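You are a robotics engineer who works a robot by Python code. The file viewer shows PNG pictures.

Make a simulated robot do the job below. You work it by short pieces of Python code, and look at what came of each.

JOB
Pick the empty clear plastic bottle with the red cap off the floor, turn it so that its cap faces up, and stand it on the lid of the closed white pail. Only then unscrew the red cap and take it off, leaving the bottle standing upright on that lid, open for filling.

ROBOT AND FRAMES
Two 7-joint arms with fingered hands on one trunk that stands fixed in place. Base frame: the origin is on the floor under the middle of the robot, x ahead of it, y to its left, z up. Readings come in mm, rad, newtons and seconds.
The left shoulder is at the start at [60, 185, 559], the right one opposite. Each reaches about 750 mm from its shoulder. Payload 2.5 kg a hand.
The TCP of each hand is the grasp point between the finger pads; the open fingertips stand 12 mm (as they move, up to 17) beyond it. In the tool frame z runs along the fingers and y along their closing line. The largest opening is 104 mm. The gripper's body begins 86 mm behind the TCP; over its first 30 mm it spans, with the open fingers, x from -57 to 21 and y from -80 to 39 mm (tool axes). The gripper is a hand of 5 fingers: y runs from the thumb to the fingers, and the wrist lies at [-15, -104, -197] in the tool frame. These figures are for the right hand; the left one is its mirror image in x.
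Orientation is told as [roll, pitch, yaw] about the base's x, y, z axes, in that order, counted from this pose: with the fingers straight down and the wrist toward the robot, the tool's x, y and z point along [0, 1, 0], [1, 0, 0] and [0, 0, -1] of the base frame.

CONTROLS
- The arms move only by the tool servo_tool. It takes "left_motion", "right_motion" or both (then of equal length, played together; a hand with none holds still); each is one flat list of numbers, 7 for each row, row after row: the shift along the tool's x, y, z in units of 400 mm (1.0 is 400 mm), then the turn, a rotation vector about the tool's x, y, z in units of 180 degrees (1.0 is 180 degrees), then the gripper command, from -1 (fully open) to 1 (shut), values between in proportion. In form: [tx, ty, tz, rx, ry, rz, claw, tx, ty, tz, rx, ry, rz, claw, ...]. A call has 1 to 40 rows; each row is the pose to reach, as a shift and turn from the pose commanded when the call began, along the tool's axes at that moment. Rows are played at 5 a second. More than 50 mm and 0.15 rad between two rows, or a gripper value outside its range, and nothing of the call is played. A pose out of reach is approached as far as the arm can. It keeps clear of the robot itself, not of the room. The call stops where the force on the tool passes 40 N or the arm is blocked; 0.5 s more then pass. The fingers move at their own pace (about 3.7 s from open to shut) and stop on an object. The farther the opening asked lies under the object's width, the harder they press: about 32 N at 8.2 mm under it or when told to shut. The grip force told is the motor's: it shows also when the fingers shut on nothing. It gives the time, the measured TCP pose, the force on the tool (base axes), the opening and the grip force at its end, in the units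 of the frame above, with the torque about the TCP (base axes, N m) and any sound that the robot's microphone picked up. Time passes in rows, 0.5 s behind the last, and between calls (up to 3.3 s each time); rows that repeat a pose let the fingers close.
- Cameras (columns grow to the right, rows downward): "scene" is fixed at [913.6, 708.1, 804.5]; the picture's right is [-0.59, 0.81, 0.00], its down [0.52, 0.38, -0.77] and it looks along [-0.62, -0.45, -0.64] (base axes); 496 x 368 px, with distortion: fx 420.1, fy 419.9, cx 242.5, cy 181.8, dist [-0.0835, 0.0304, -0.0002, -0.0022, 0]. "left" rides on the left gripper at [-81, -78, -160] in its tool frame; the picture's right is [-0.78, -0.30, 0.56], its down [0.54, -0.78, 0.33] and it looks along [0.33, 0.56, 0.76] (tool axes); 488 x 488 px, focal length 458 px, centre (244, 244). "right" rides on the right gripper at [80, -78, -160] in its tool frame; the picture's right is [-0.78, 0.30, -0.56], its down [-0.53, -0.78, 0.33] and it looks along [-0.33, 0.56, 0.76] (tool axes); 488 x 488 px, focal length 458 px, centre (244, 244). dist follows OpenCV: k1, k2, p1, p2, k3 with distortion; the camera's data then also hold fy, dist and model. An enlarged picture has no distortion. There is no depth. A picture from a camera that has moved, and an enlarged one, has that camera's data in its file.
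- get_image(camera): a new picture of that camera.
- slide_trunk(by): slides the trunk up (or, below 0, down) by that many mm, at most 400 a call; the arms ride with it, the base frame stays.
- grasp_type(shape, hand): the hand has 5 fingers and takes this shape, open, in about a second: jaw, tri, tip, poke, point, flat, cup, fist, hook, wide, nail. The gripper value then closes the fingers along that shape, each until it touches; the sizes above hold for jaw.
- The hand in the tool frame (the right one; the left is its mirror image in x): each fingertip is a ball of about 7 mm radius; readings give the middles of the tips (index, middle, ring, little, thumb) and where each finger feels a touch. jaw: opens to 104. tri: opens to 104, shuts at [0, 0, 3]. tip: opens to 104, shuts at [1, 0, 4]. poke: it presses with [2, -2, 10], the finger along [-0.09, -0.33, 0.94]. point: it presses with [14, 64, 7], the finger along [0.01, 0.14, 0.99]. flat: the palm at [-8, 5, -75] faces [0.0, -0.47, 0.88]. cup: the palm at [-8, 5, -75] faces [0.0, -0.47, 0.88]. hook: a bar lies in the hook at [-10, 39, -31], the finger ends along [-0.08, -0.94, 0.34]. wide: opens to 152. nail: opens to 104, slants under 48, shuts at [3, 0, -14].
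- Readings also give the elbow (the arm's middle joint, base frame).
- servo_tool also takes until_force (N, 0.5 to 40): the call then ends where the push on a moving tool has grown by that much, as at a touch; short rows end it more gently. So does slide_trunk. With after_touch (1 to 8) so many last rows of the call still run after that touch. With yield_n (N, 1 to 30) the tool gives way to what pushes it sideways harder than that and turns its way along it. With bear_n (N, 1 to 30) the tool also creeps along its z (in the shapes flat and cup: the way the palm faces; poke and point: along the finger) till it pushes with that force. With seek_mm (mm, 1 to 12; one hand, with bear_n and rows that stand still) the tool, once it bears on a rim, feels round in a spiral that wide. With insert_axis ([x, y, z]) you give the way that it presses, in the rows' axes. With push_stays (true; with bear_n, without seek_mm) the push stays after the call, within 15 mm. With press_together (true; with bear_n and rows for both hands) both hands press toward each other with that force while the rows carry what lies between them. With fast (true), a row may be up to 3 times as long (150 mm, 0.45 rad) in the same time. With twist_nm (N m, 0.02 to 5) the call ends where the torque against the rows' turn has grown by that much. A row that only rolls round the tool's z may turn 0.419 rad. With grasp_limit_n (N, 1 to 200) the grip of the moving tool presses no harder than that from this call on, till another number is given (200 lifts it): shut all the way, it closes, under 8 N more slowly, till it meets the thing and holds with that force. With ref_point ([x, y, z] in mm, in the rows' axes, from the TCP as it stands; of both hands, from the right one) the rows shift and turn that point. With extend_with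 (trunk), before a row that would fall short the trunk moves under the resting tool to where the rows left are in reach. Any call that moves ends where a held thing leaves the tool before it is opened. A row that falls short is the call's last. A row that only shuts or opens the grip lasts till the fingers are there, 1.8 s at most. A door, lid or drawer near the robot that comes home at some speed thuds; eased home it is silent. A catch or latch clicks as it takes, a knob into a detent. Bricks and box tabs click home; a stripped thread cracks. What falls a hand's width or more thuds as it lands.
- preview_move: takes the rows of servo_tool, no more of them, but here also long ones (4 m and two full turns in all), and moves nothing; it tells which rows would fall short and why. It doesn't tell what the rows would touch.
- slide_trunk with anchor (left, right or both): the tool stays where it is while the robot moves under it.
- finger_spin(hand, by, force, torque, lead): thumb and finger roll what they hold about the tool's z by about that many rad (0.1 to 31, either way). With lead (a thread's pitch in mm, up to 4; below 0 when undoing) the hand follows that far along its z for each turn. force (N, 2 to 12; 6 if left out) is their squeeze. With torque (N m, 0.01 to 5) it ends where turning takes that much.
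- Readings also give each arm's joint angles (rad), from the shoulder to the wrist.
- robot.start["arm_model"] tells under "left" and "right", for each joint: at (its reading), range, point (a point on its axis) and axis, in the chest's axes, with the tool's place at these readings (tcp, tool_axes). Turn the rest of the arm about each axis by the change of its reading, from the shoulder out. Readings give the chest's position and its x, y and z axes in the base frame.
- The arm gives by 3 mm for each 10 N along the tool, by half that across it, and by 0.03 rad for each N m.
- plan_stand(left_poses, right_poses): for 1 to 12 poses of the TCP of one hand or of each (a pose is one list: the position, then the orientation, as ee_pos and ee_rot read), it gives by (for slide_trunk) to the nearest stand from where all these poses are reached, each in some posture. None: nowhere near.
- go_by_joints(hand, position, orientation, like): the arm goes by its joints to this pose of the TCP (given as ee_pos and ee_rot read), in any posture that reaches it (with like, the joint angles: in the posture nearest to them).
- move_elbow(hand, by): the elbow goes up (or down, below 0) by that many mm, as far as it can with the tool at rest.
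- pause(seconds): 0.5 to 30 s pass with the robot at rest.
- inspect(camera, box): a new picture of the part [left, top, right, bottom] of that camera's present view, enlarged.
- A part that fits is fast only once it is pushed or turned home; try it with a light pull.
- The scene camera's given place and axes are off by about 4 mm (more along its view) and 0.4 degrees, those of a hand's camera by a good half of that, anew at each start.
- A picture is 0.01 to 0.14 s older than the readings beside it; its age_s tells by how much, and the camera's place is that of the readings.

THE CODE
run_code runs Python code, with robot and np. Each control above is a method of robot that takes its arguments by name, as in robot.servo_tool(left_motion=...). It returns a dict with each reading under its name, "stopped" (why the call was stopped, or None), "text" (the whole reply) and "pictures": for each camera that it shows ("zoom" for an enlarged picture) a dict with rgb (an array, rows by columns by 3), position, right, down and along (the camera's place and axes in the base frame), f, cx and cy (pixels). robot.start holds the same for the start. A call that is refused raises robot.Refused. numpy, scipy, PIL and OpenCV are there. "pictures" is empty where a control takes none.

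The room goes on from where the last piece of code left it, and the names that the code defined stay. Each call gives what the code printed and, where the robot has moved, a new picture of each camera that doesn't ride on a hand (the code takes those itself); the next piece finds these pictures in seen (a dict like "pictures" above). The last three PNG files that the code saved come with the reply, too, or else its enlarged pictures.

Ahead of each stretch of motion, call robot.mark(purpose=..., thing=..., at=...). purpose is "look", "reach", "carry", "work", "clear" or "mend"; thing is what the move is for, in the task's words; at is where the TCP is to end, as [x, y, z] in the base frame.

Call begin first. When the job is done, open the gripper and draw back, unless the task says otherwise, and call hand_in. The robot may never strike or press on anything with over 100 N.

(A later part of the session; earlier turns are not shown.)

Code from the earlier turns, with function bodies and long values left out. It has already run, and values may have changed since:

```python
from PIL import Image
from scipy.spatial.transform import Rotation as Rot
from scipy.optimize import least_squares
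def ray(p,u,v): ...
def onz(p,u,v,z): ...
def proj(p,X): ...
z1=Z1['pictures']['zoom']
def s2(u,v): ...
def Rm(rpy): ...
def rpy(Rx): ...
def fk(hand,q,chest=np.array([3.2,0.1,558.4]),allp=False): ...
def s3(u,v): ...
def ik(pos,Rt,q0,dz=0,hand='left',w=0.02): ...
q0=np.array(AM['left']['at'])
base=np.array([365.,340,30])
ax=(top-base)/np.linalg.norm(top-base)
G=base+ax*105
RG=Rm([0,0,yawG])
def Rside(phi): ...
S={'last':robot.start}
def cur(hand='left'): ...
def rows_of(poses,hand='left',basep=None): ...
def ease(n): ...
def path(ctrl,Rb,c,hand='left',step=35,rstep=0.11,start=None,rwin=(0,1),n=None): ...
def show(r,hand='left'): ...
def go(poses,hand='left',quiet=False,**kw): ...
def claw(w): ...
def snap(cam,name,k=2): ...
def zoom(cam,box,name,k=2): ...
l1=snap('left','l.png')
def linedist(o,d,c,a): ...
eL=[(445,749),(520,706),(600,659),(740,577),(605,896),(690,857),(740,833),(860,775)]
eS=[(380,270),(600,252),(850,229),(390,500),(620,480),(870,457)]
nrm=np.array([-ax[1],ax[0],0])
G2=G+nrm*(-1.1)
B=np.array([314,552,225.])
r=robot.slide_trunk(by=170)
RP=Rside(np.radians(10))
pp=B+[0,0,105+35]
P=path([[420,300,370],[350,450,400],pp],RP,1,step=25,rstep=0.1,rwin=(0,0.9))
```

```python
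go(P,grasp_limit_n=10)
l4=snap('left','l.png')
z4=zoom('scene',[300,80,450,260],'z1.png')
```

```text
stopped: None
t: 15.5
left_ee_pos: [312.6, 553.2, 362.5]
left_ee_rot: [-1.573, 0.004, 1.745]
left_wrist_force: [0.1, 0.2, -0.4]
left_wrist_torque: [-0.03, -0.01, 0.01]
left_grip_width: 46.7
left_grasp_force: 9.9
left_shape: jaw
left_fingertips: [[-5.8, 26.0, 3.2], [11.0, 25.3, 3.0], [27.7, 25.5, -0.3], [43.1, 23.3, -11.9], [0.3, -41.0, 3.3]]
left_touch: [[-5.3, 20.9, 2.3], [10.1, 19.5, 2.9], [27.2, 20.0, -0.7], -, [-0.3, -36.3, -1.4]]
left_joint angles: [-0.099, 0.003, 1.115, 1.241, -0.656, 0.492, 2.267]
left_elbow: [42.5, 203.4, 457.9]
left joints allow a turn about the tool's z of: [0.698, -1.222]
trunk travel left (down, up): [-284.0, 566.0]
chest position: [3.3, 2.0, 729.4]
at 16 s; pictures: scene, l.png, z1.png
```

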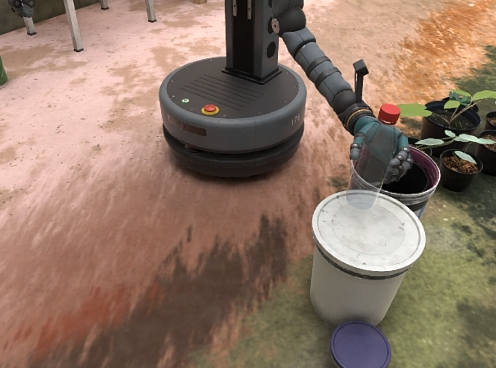

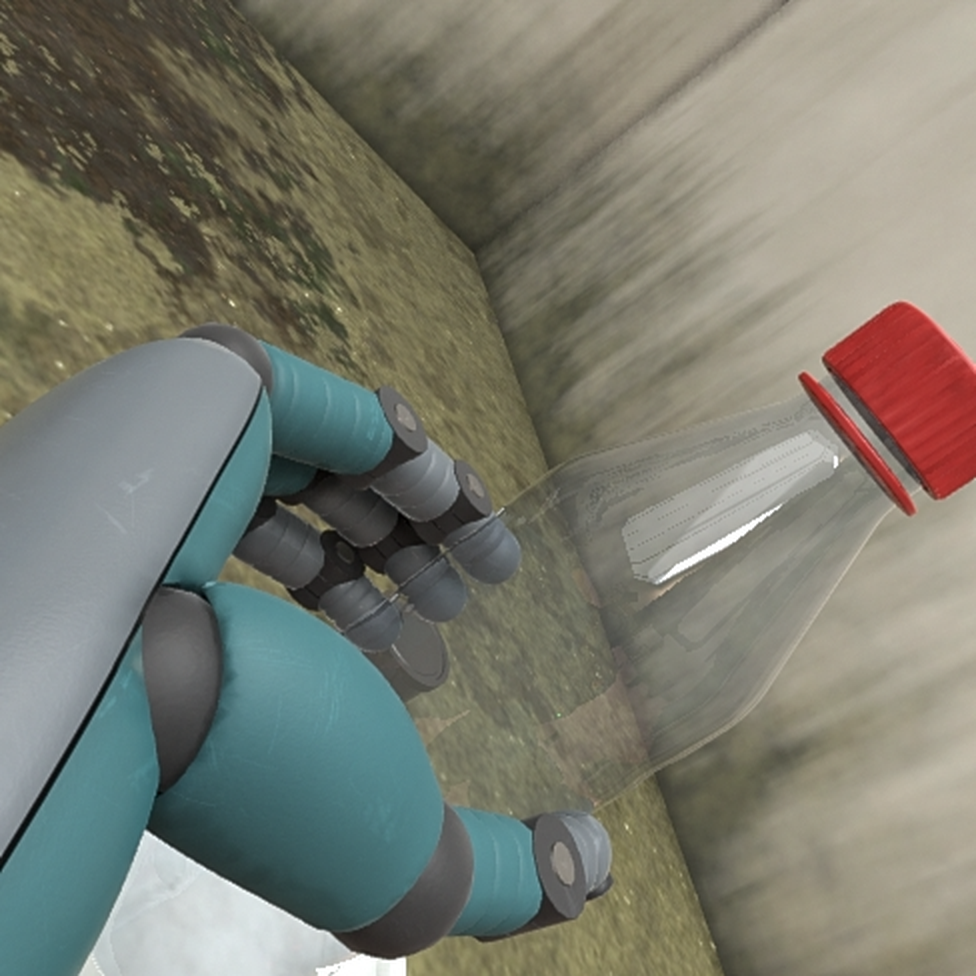

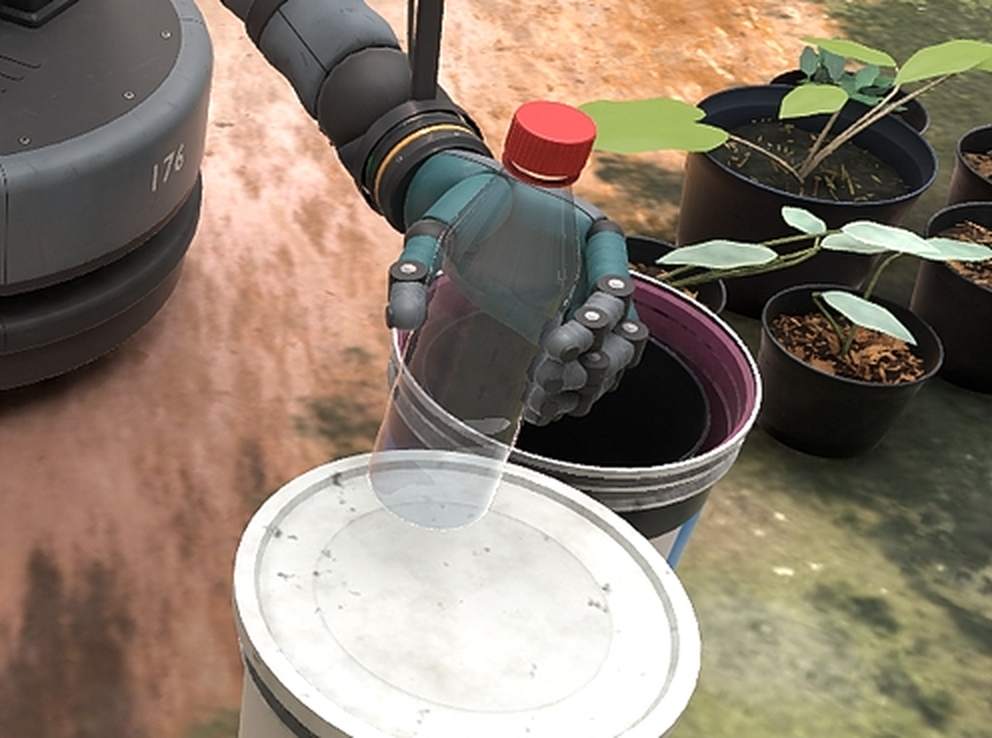

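```python
z5=zoom('scene',[330,95,420,215],'z1.png',3)
obs=[(z4,q,29.7) for q in [(398,377),(372,461),(520,425),(495,490)]]+[(l4,q,29.7) for q in [(520,490),(545,472),(600,805),(720,732)]]+\
    [(l4,q,16.1) for q in [(824,355),(888,305),(943,499),(975,479)]]+[(z4,q,16.1) for q in [(513,118),(504,150),(596,130),(587,163)]]
def f(a):
    c=np.array([a[0],a[1],362.]); aa=np.array([a[2],a[3],1])
    return [linedist(*ray(cam,*s2(*q)),c,aa)-rr for cam,q,rr in obs]
r=least_squares(f,[314,546,0,0]); print(r.x,np.degrees(r.x[2:]),r.fun)
p,Rr=cur(); print(Rr.T@(np.r_[r.x[:2],362]-p))
```

```text
[317.578 552.656   0.007   0.073] [0.423 4.169] [-2.227 -2.294 -1.289 -1.221  0.715  0.622  2.379  2.236  0.577  1.254  1.331  1.374 -0.997 -1.535 -0.662  0.444]
[ 0.516 -1.396  4.808]
at 16 s; pictures: z1.png
```

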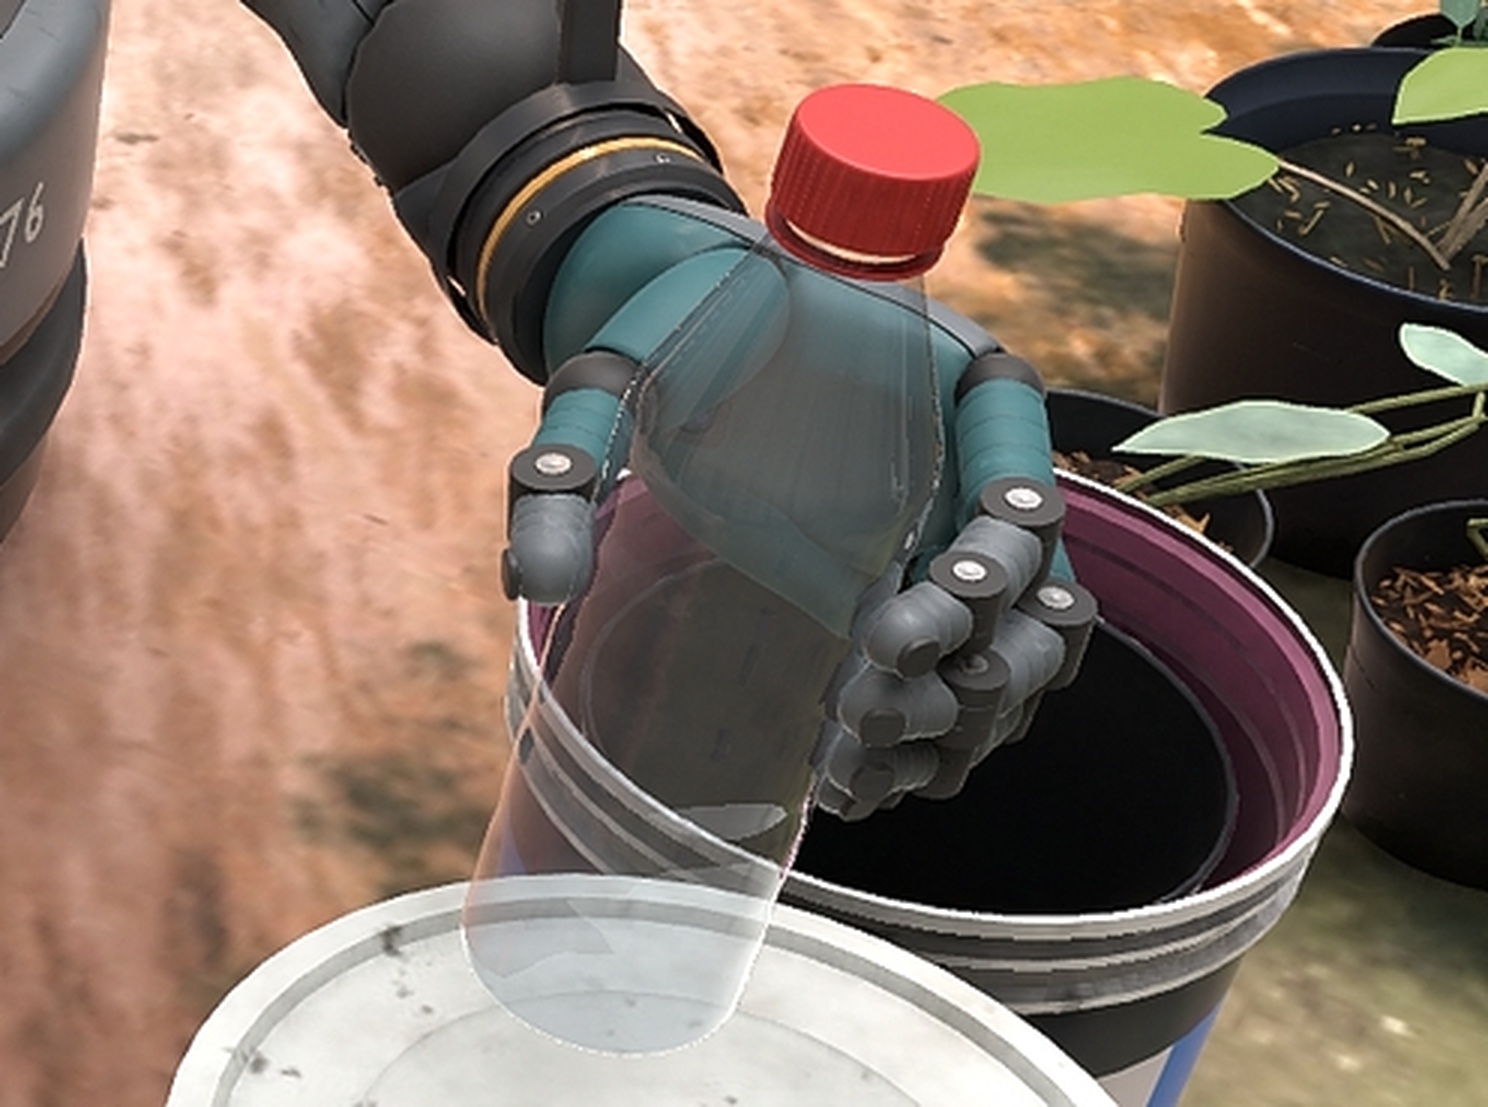

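```python
p,Rr=cur(); tips=np.array(S['last']['left_fingertips'])@Rr.T+p
offs=[]
for i,q in ((0,(897,637)),(1,(872,708)),(2,(858,770)),(4,(550,562))):
    o,d=ray(z5,*s3(*q)); e=tips[i]-o; e=e-d*(e@d); offs.append(e); print(i,e)
offS=np.mean(offs,0)
offs=[]
for i,q in ((0,(491,554)),(1,(438,593)),(2,(372,624)),(4,(576,862))):
    o,d=ray(l4,*s2(*q)); e=tips[i]-o; e=e-d*(e@d); offs.append(e); print('L',i,Rr.T@e)
def shifted(cam,off):
    c=dict(cam); c['position']=np.array(cam['position'])+off; return c
z5c=shifted(z5,offS)
obs=[(z5c,s3(*q),29.7) for q in [(512,755),(466,900),(800,842),(750,985),(632,400),(933,500)]]+[(l4,s2(*q),29.7) for q in [(545,472),(720,732)]]+\
    [(l4,s2(*q),16.1) for q in [(824,355),(888,305),(943,499),(975,479)]]+[(z5c,s3(*q),16.1) for q in [(791,120),(772,185),(980,160),(960,222)]]
def f(a):
    c=np.array([a[0],a[1],362.]); aa=np.array([a[2],a[3],1])
    return [linedist(*ray(cam,*q),c+(a[4]*np.array(z5['right']) if cam is z5c else 0),aa)-rr for cam,q,rr in obs]+[a[4]*0.3]
r=least_squares(f,[314,546,0,0,0]); print(r.x,np.degrees(r.x[2:4]),r.fun)
print(Rr.T@(np.r_[r.x[:2],362]-p))
fitb=r.x
```

```text
0 [ 3.8   -4.701 -3.98 ]
1 [ 3.633 -4.758 -3.578]
2 [ 3.433 -5.291 -3.067]
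4 [ 5.769 -6.343 -5.14 ]
L 0 [-1.496  0.619  0.307]
L 1 [-0.953  0.826  0.021]
L 2 [-1.549  0.651  0.646]
L 4 [-0.885  1.16   0.186]
[309.163 545.356  -0.008   0.071   0.534] [-0.44   4.061] [-0.256 -0.143 -0.908  0.112 -1.784 -0.897 -0.596 -0.405 -0.24   0.28  -0.088 -0.012  0.318 -0.078 -0.375  0.099  0.16 ]
[ 0.518 -7.128 -4.746]
at 16 s; pictures: none, as the robot has not moved
```

```python
from PIL import ImageDraw
lz=zoom('left',[370,140,488,270],None)
def circ(c,a,r,n=72):
    a=a/np.linalg.norm(a); u=np.cross(a,[0.3,1,0.1]); u/=np.linalg.norm(u); v=np.cross(a,u); t=np.linspace(0,2*np.pi,n)
    return c+r*(np.outer(np.cos(t),u)+np.outer(np.sin(t),v))
def overlay(cam,curves,name,k=2):
    im=Image.fromarray(cam['rgb']).resize((cam['rgb'].shape[1]*k,cam['rgb'].shape[0]*k),Image.LANCZOS); d=ImageDraw.Draw(im)
    for C in curves:
        for u,v in (proj(cam,C)+.5)*k-.5: d.ellipse([u-1,v-1,u+1,v+1],fill=(0,255,0))
    im.save(name)
aa=np.array([fitb[2],fitb[3],1]); aa/=np.linalg.norm(aa); c=np.r_[fitb[:2],362]
cv=[circ(c+aa*h,aa,rr) for h,rr in ((-103,29.7),(35,29.7),(79,16.3),(84,16.1),(100,16.1))]
overlay(lz,cv,'l.png'); overlay(z5c,cv,'z1.png',3)
```

```text
at 16 s; pictures: l.png, z1.png
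```

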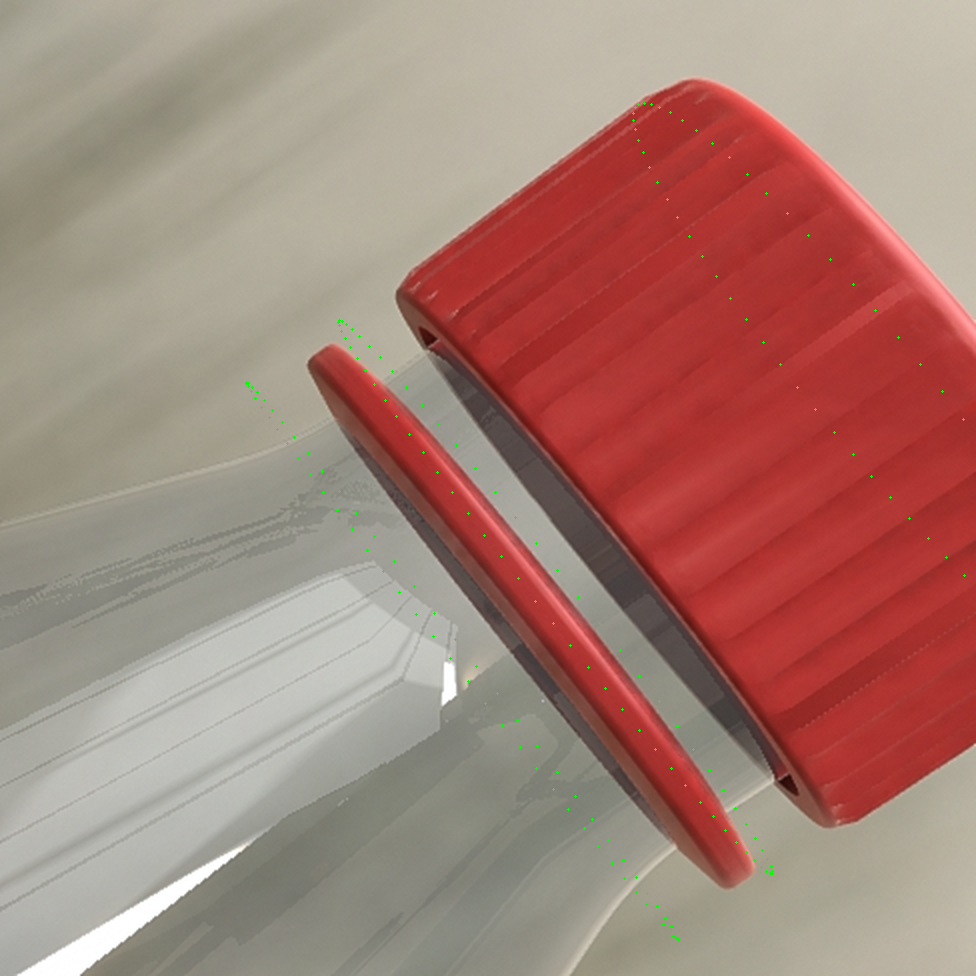

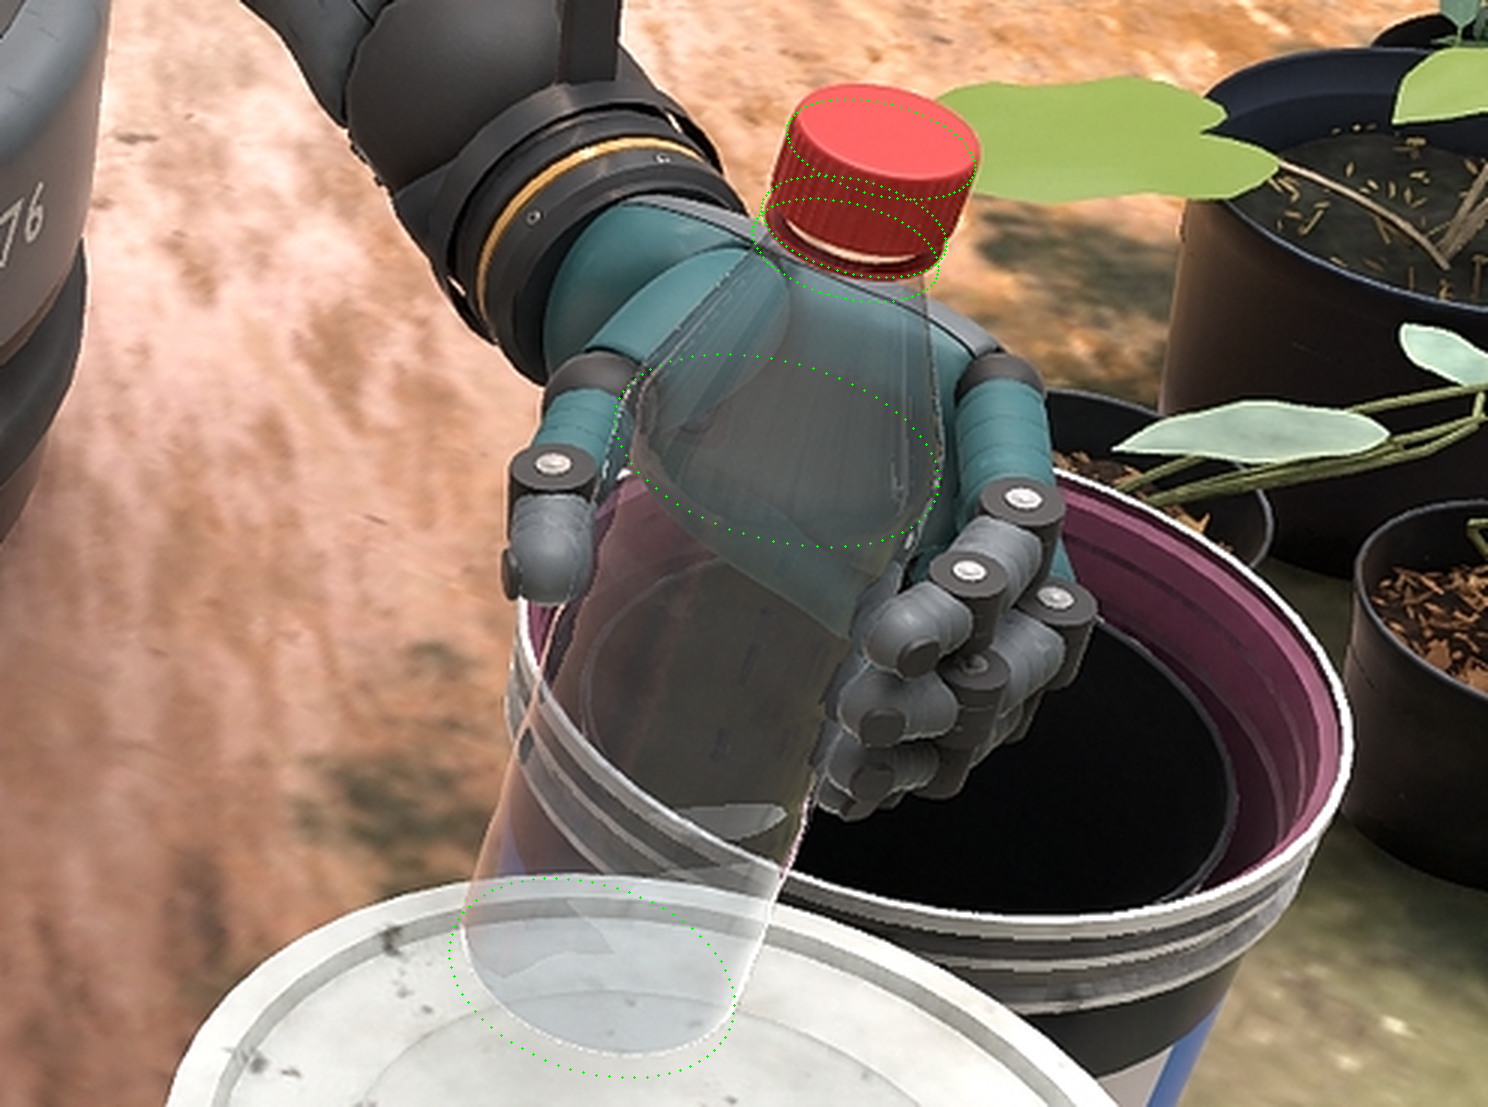

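```python
p,Rr=cur()
aa=np.array([0.006,0.074,1]); aa/=np.linalg.norm(aa)
bt=Rr.T@(c-aa*99-p)   # bottle base in the tool frame
v=np.cross(aa,[0,0,1]); Rc=Rot.from_rotvec(v/np.linalg.norm(v)*np.arcsin(np.linalg.norm(v))).as_matrix(); RP2=Rc@Rr
tg=np.array([316,549,236.])-RP2@bt
P=path([tg+[0,0,10],tg],RP2,1,n=6)+[(tg-[0,0,1.5*i],RP2,1) for i in range(1,17)]
robot.mark(purpose='carry',thing='the clear plastic bottle, cap up, onto the lid of the white pail',at=(tg-[0,0,13]).tolist())
r=go(P,until_force=2.0)
p,Rr=cur(); print('base',p+Rr@bt)
l5=snap('left','l.png')
z6=zoom('scene',[330,110,420,240],'z1.png',3)
```

```text
stopped: stopped in row 16 (left hand): the force on the tool changed by as much as was asked; the commanded pose now lies on the row's line, as far along as the tool got
t: 19.2
left_ee_pos: [321.6, 556.5, 327.4]
left_ee_rot: [-1.588, -0.065, 1.74]
left_wrist_force: [0.3, -0.2, 0.5]
left_wrist_torque: [0.0, 0.05, 0.02]
left_grip_width: 47.1
left_grasp_force: 10.3
left_shape: jaw
left_fingertips: [[-5.8, 26.0, 3.2], [11.0, 25.3, 3.0], [27.7, 25.5, -0.3], [43.0, 22.0, -11.9], [0.3, -41.0, 3.3]]
left_touch: [[-6.2, 21.5, 2.5], [10.2, 20.1, 1.9], [26.4, 19.8, -0.6], [42.6, 17.5, -10.7], [0.2, -35.8, -1.8]]
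left_joint angles: [0.037, 0.113, 1.22, 0.848, -0.606, 0.764, 2.023]
left_elbow: [74.4, 233.1, 463.5]
left joints allow a turn about the tool's z of: [0.175, -1.222]
trunk travel left (down, up): [-285.0, 565.0]
chest position: [3.3, 2.0, 729.4]
stopped in row 16 (left hand): the force on the tool changed by as much as was asked; the commanded pose now lies on the row's line, as far along as the tool got
base [317.805 548.404 227.34 ]
at 19 s; pictures: scene, l.png, z1.png
```

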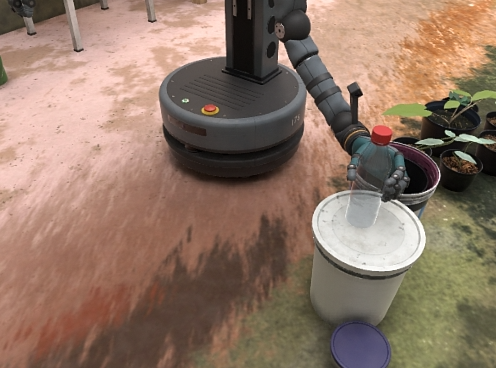

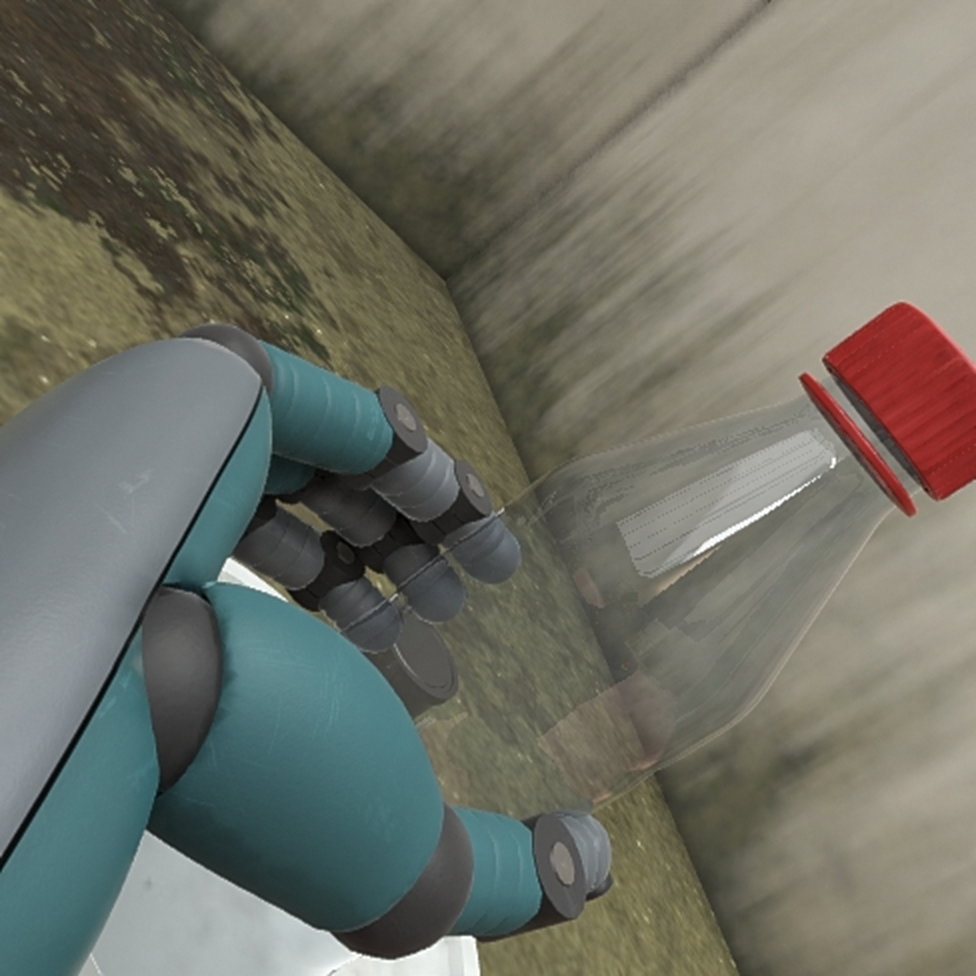

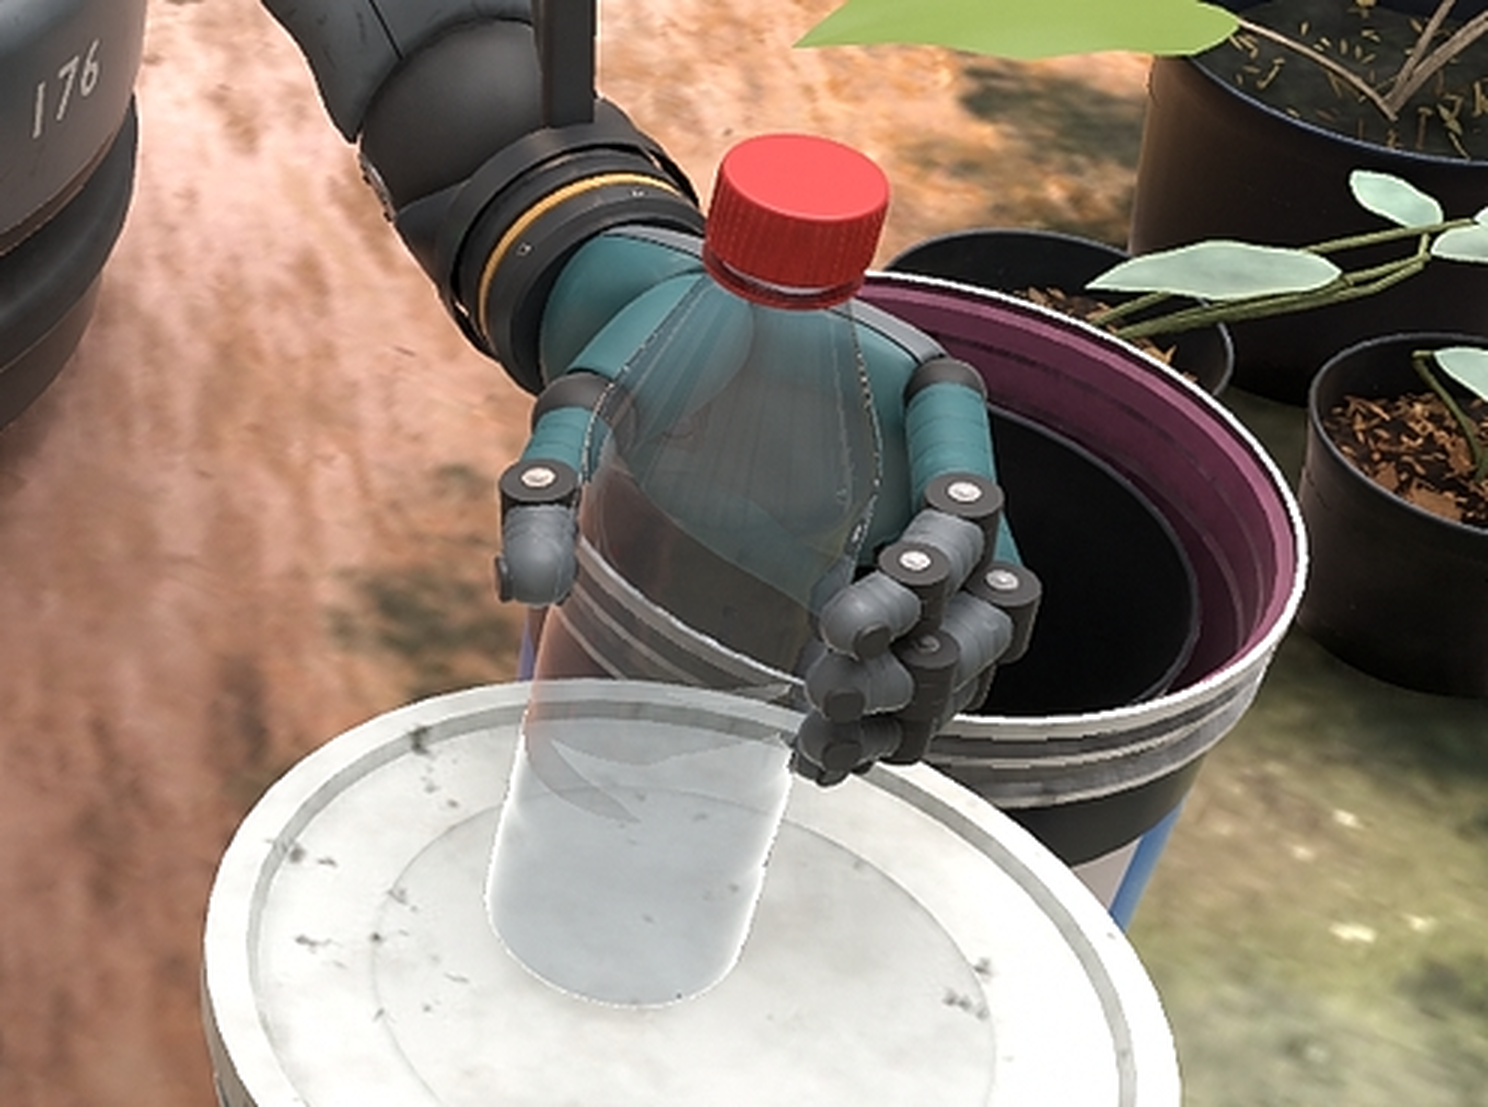

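```python
p,Rr=cur(); Pplace=(p.copy(),Rr.copy())
robot.mark(purpose='clear',thing='the bottle standing on the pail lid',at=p.tolist())
rows=[]
for w in (54,60,68,80,92): rows+=[0,0,0,0,0,0,claw(w)]
r=robot.servo_tool(left_motion=rows); S['last']=r; show(r)
l6=snap('left','l.png')
z7=zoom('scene',[330,110,420,240],'z1.png',3)
```

```text
stopped: None
t: 21.6
left_ee_pos: [321.1, 556.2, 327.4]
left_ee_rot: [-1.59, -0.065, 1.74]
left_wrist_force: [0.3, -0.5, 0.3]
left_mean force: [0.0, -0.13, 0.05]
left_wrist_torque: [-0.02, 0.0, -0.01]
left_grip_width: 91.5
left_grasp_force: 0.1
left_shape: jaw
left_fingertips: [[-5.9, 52.9, 4.3], [11.7, 52.5, 4.6], [27.4, 54.3, 0.8], [42.5, 50.5, -14.8], [0.1, -54.2, 3.1]]
left_joint angles: [0.035, 0.112, 1.22, 0.85, -0.606, 0.764, 2.025]
left_elbow: [77.3, 230.9, 463.0]
left joints allow a turn about the tool's z of: [0.175, -1.222]
trunk travel left (down, up): [-285.0, 565.0]
chest position: [3.4, 2.1, 729.4]
at 22 s; pictures: scene, l.png, z1.png
```

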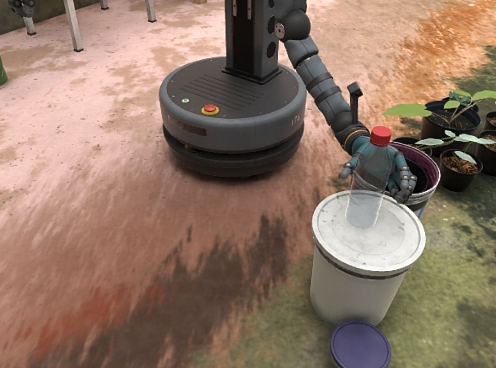

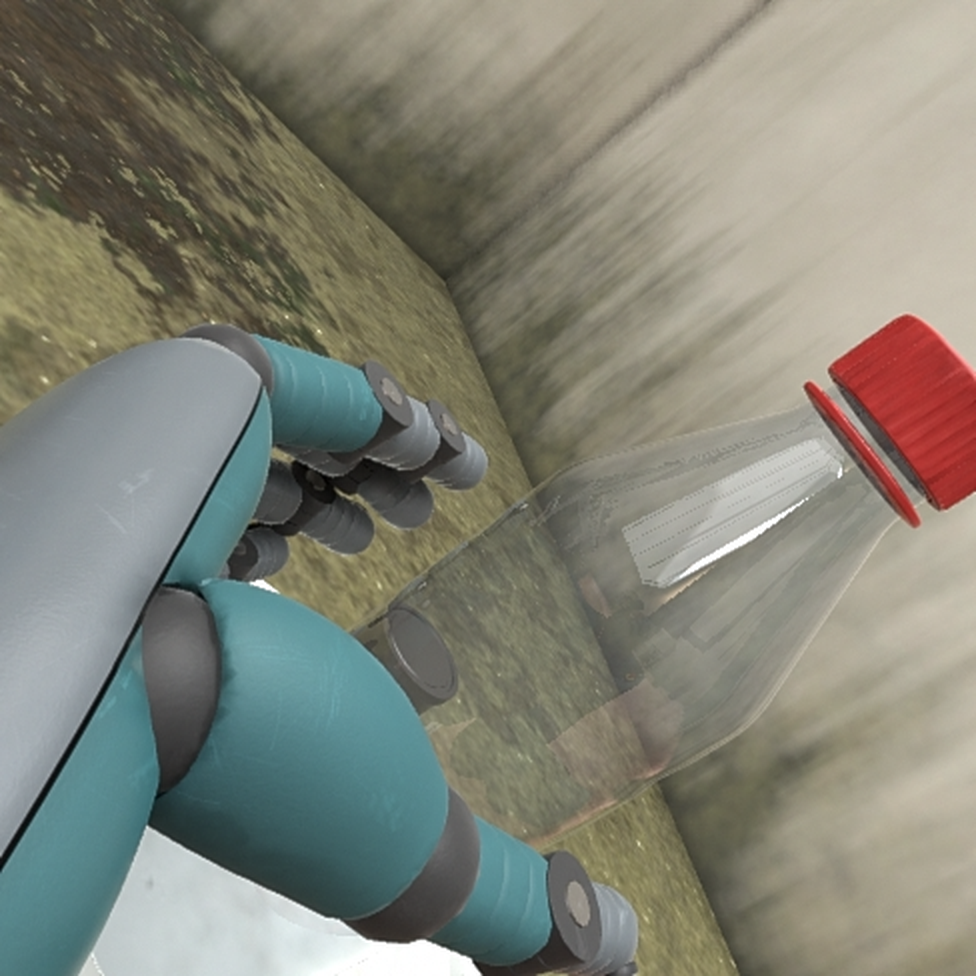

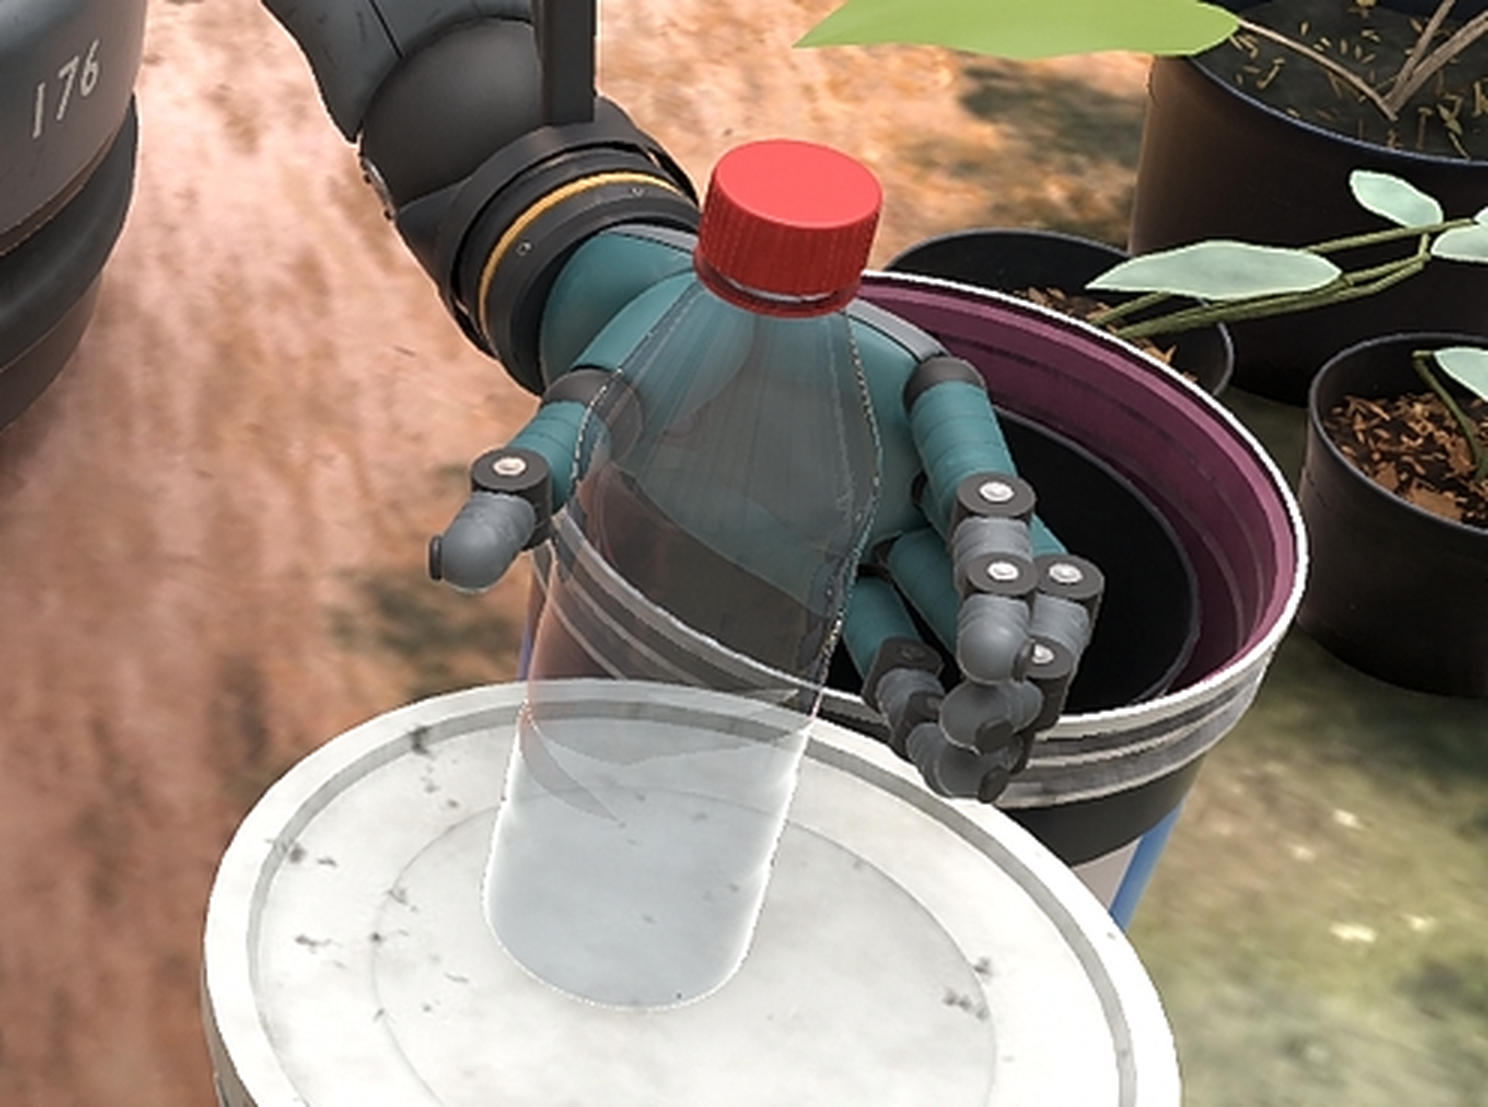

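```python
C=np.array([320.,547,430])
Y0=np.radians(-30)
p,Rr=cur()
def seq_up():
    out=[]; n=28; rv=Rot.from_matrix(Rr.T@Rm([0,0,Y0])).as_rotvec()
    for i in range(1,n+1):
        t=i/n
        z=np.interp(t,[0,0.05,0.12,0.25,0.36,0.5,0.75,1],[p[2],338,368,430,465,482,484,468])
        xy=p[:2]+(C[:2]-p[:2])*min(1,t/0.14)
        u=np.clip((t-0.17)/0.83,0,1); k=0.6*u+0.4*(3*u*u-2*u**3)
        out.append((np.r_[xy,z],Rr@Rot.from_rotvec(rv*k).as_matrix(),-1))
    return out
P=seq_up()
hp=np.array([[-6,59,3],[11,59,4],[28,60,0],[43,57,-19],[0,-60,2],[50,10,-75],[8,5,-75],[0,-50,-60],[45,45,-50]])
def brad(z): return np.interp(z,[227,365,405,430],[30,30,16.5,16.5])
for pp_,R_,c_ in P:
    W=hp@R_.T+pp_; rr=np.hypot(W[:,0]-C[0],W[:,1]-C[1])-brad(W[:,2]); dd=np.hypot(np.maximum(rr,0),np.maximum(W[:,2]-430,0))
    print(round(pp_[2]),round(dd.min()-8),end=' | ')
ext=[(C+[0,0,-4],Rm([0,0,np.radians(y)]),1) for y in (-30,0,30,60,90,120,150,170)]
print(robot.preview_move(left_motion=rows_of(P+ext))['text'])
```

```text
335 15 | 347 18 | 362 20 | 379 24 | 396 25 | 413 31 | 430 35 | 441 34 | 453 33 | 464 34 | 469 33 | 473 33 | 478 33 | 482 33 | 482 32 | 483 31 | 483 32 | 483 33 | 483 35 | 484 37 | 484 40 | 482 41 | 479 43 | 477 45 | 475 46 | 473 47 | 470 48 | 468 47 | left hand would fall short: row 32, 33, 34, 35, 36 (row 32: joint 5, 7 at its end (1 is at the shoulder); short by 2.0 mm and 0.314 rad; another posture of the arm reaches the last pose; with extend_with the robot looks for a place from which the rows are in reach)
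left fingertips at the last pose, as now bent (base frame): [[268.0, 561.0, 422.0], [266.0, 544.0, 422.0], [261.0, 528.0, 425.0], [263.0, 513.0, 441.0], [372.0, 537.0, 423.0]]
at 22 s; pictures: scene
```

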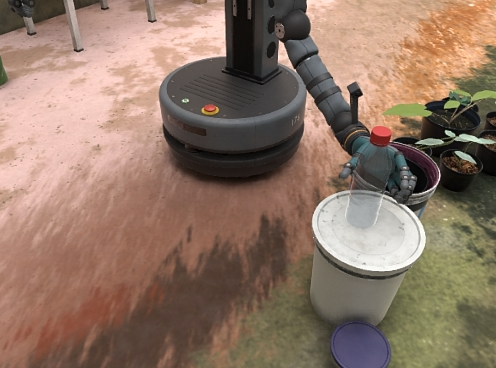

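```python
p,Rr=cur()
up=np.array([318,548,515.])
robot.mark(purpose='reach',thing='the red cap',at=(C+[0,0,-4]).tolist())
Rup=Rot.from_rotvec(np.radians(12)*np.array([-np.sin(0.8),np.cos(0.8),0])).as_matrix()@Rside(np.radians(10))
P=path([[320,546,350],[319,547,420],up],Rup,-1,n=9,rwin=(0.4,1))
print(robot.preview_move(left_motion=rows_of(P))['text'])
r=go(P)
qa=np.array(r['left_joint angles']); ch=np.array(r['chest position'])
def clear_of(q):
    pp_,R_=fk('left',q,ch); W=hp@R_.T+pp_; rr=np.hypot(W[:,0]-C[0],W[:,1]-C[1])-brad(W[:,2]); return pp_,np.hypot(np.maximum(rr,0),np.maximum(W[:,2]-430,0)).min()-8
qb,e,m=ik(C+[0,0,55],Rm([0,0,Y0]),q0,171); print(qb,e,m)
for t in np.linspace(0,1,11): print(round(t,1),*clear_of(qa+(qb-qa)*t))
```

```text
every row is in reach
left fingertips at the last pose, as now bent (base frame): [[311.0, 600.0, 514.0], [309.0, 597.0, 497.0], [304.0, 596.0, 481.0], [287.0, 587.0, 470.0], [330.0, 495.0, 521.0]]
stopped: None
t: 23.8
left_ee_pos: [317.0, 547.6, 514.1]
left_ee_rot: [-1.399, 0.118, 1.762]
left_wrist_force: [0.3, -0.6, -0.3]
left_wrist_torque: [0.01, -0.03, 0.01]
left_grip_width: 96.2
left_grasp_force: 0.1
left_shape: jaw
left_fingertips: [[-5.3, 59.1, 3.4], [11.3, 60.0, 3.9], [27.7, 59.9, 0.6], [43.4, 57.4, -19.1], [0.7, -59.5, 0.8]]
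left_joint angles: [-0.71, 0.386, 0.77, 2.077, -0.227, -0.531, 2.534]
left_elbow: [-87.5, 299.7, 531.3]
left joints allow a turn about the tool's z of: [5.934, -2.967]
trunk travel left (down, up): [-285.0, 565.0]
chest position: [3.0, 2.2, 729.4]
[-0.332  1.216  0.718  1.126  1.701 -1.484 -1.165] 0.006661926380355148 0.5234366257189527
0.0 [317.827 548.347 518.387] 53.58408864033884
0.1 [323.063 566.015 479.368] 47.38552168138561
0.2 [324.185 576.847 443.766] 8.966860837416728
0.3 [321.577 580.984 414.782] 1.115151836043374
0.4 [316.395 579.561 395.007] 2.5797376710697826
0.5 [310.291 574.436 385.949] 15.846756327950846
0.6 [305.071 567.713 387.857] 31.54002577886213
0.7 [302.393 561.195 399.918] 19.90674424685591
0.8 [303.559 555.95  420.788] 18.329947585084085
0.9 [309.347 552.13  449.289] 24.131457024327375
1.0 [319.805 549.101 484.997] 58.49023827101324
at 24 s; pictures: scene
```

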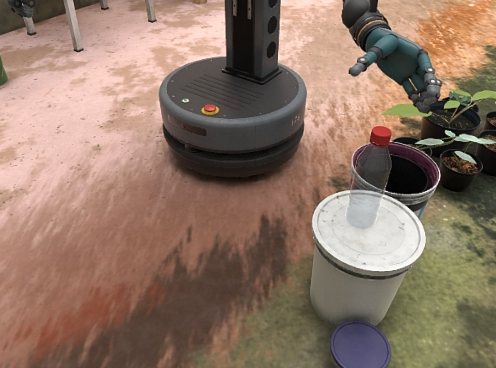

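```python
P=path([C+[0,0,85],C+[0,0,32]],Rm([0,0,Y0]),-1,rstep=0.115)
ext=[(C+[0,0,-4],Rm([0,0,np.radians(y)]),1) for y in (-30,-10,10,30,50,70,90,110,130,140,150,160,170)]
print(len(P),robot.preview_move(left_motion=rows_of(P+ext))['text'])
for pp_,R_,c_ in P:
    W=hp@R_.T+pp_; rr=np.hypot(W[:,0]-C[0],W[:,1]-C[1])-brad(W[:,2]); dd=np.hypot(np.maximum(rr,0),np.maximum(W[:,2]-430,0))
    print(round(pp_[2]),round(dd.min()-8),end=' | ')
```

```text
23 left hand would fall short: row 28, 29, 30, 31, 32, 33, 34, 35, 36 (row 28: joint 5, 7 at its end (1 is at the shoulder); short by 1.0 mm and 0.122 rad; another posture of the arm reaches the last pose; with extend_with the robot looks for a place from which the rows are in reach)
left fingertips at the last pose, as now bent (base frame): [[263.0, 563.0, 424.0], [260.0, 546.0, 423.0], [256.0, 529.0, 426.0], [256.0, 514.0, 446.0], [379.0, 536.0, 426.0]]
513 52 | 512 55 | 510 58 | 508 61 | 506 64 | 503 66 | 501 61 | 498 56 | 495 51 | 493 47 | 490 44 | 487 41 | 484 40 | 481 39 | 478 39 | 476 39 | 473 40 | 471 41 | 469 42 | 467 43 | 465 43 | 463 44 | 462 44 |
at 26 s; pictures: scene
```

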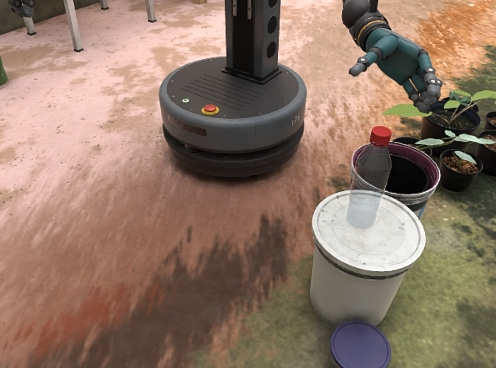

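```python
p,Rr=cur(); e0=rpy(Rr)
def sm(u): u=np.clip(u,0,1); return 0.5*u+0.5*(3*u*u-2*u**3)
def seq2(a,b,n=24):
    out=[]
    for i in range(1,n+1):
        t=i/n; k1=sm(t/a); k2=sm((t-b)/(1-b))
        out.append((p+(C+[0,0,32]-p)*sm(t),Rm([e0[0]*(1-k1),e0[1]*(1-k2),e0[2]+(Y0-e0[2])*k2]),-1))
    return out
def maxstep(P):
    Rs=[cur()[1]]+[x[1] for x in P]; return max(Rot.from_matrix(Rs[i].T@Rs[i+1]).magnitude() for i in range(len(P)))
for a,b in ((0.8,0.0),(0.6,0.1),(0.5,0.25)):
    P=seq2(a,b,27); print(a,b,maxstep(P),robot.preview_move(left_motion=rows_of(P+ext))['text'].split('\n')[0])
```

```text
0.8 0.0 0.13643116619608925 every row is in reach
0.6 0.1 0.1552655468304309 every row is in reach
0.5 0.25 0.1587806705998656 every row is in reach
at 28 s; pictures: scene
```

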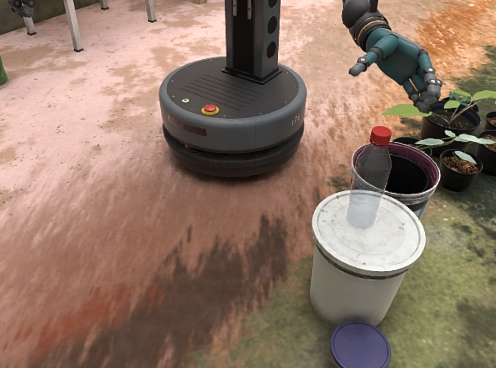

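```python
r=robot.grasp_type(shape='tri',hand='left'); S['last']=r
p,Rr=cur(); e0=rpy(Rr)
P=[(a_,b_,claw(58)) for a_,b_,_ in seq2(0.72,0.03,27)]
print(maxstep(P))
r=go(P)
l7=snap('left','l.png')
z8=zoom('scene',[330,80,430,170],'z1.png',3)
```

```text
0.14344184411015604
stopped: None
t: 37.2
left_ee_pos: [319.8, 547.2, 463.5]
left_ee_rot: [-0.004, 0.001, -0.522]
left_wrist_force: [-0.5, 0.2, 0.4]
left_wrist_torque: [-0.01, 0.05, -0.01]
left_grip_width: 57.8
left_grasp_force: 0.0
left_shape: tri
left_fingertips: [[-9.6, 35.4, 4.1], [8.2, 35.9, 4.0], [25.0, -7.3, -55.1], [37.0, -7.8, -60.9], [-0.1, -36.8, 3.4]]
left_joint angles: [-0.545, 1.279, 0.698, 1.126, 1.888, -1.326, -1.213]
left_elbow: [40.3, 444.4, 667.1]
left joints allow a turn about the tool's z of: [0.175, -3.316]
trunk travel left (down, up): [-285.0, 565.0]
chest position: [3.6, 1.7, 729.5]
at 37 s; pictures: scene, l.png, z1.png
```

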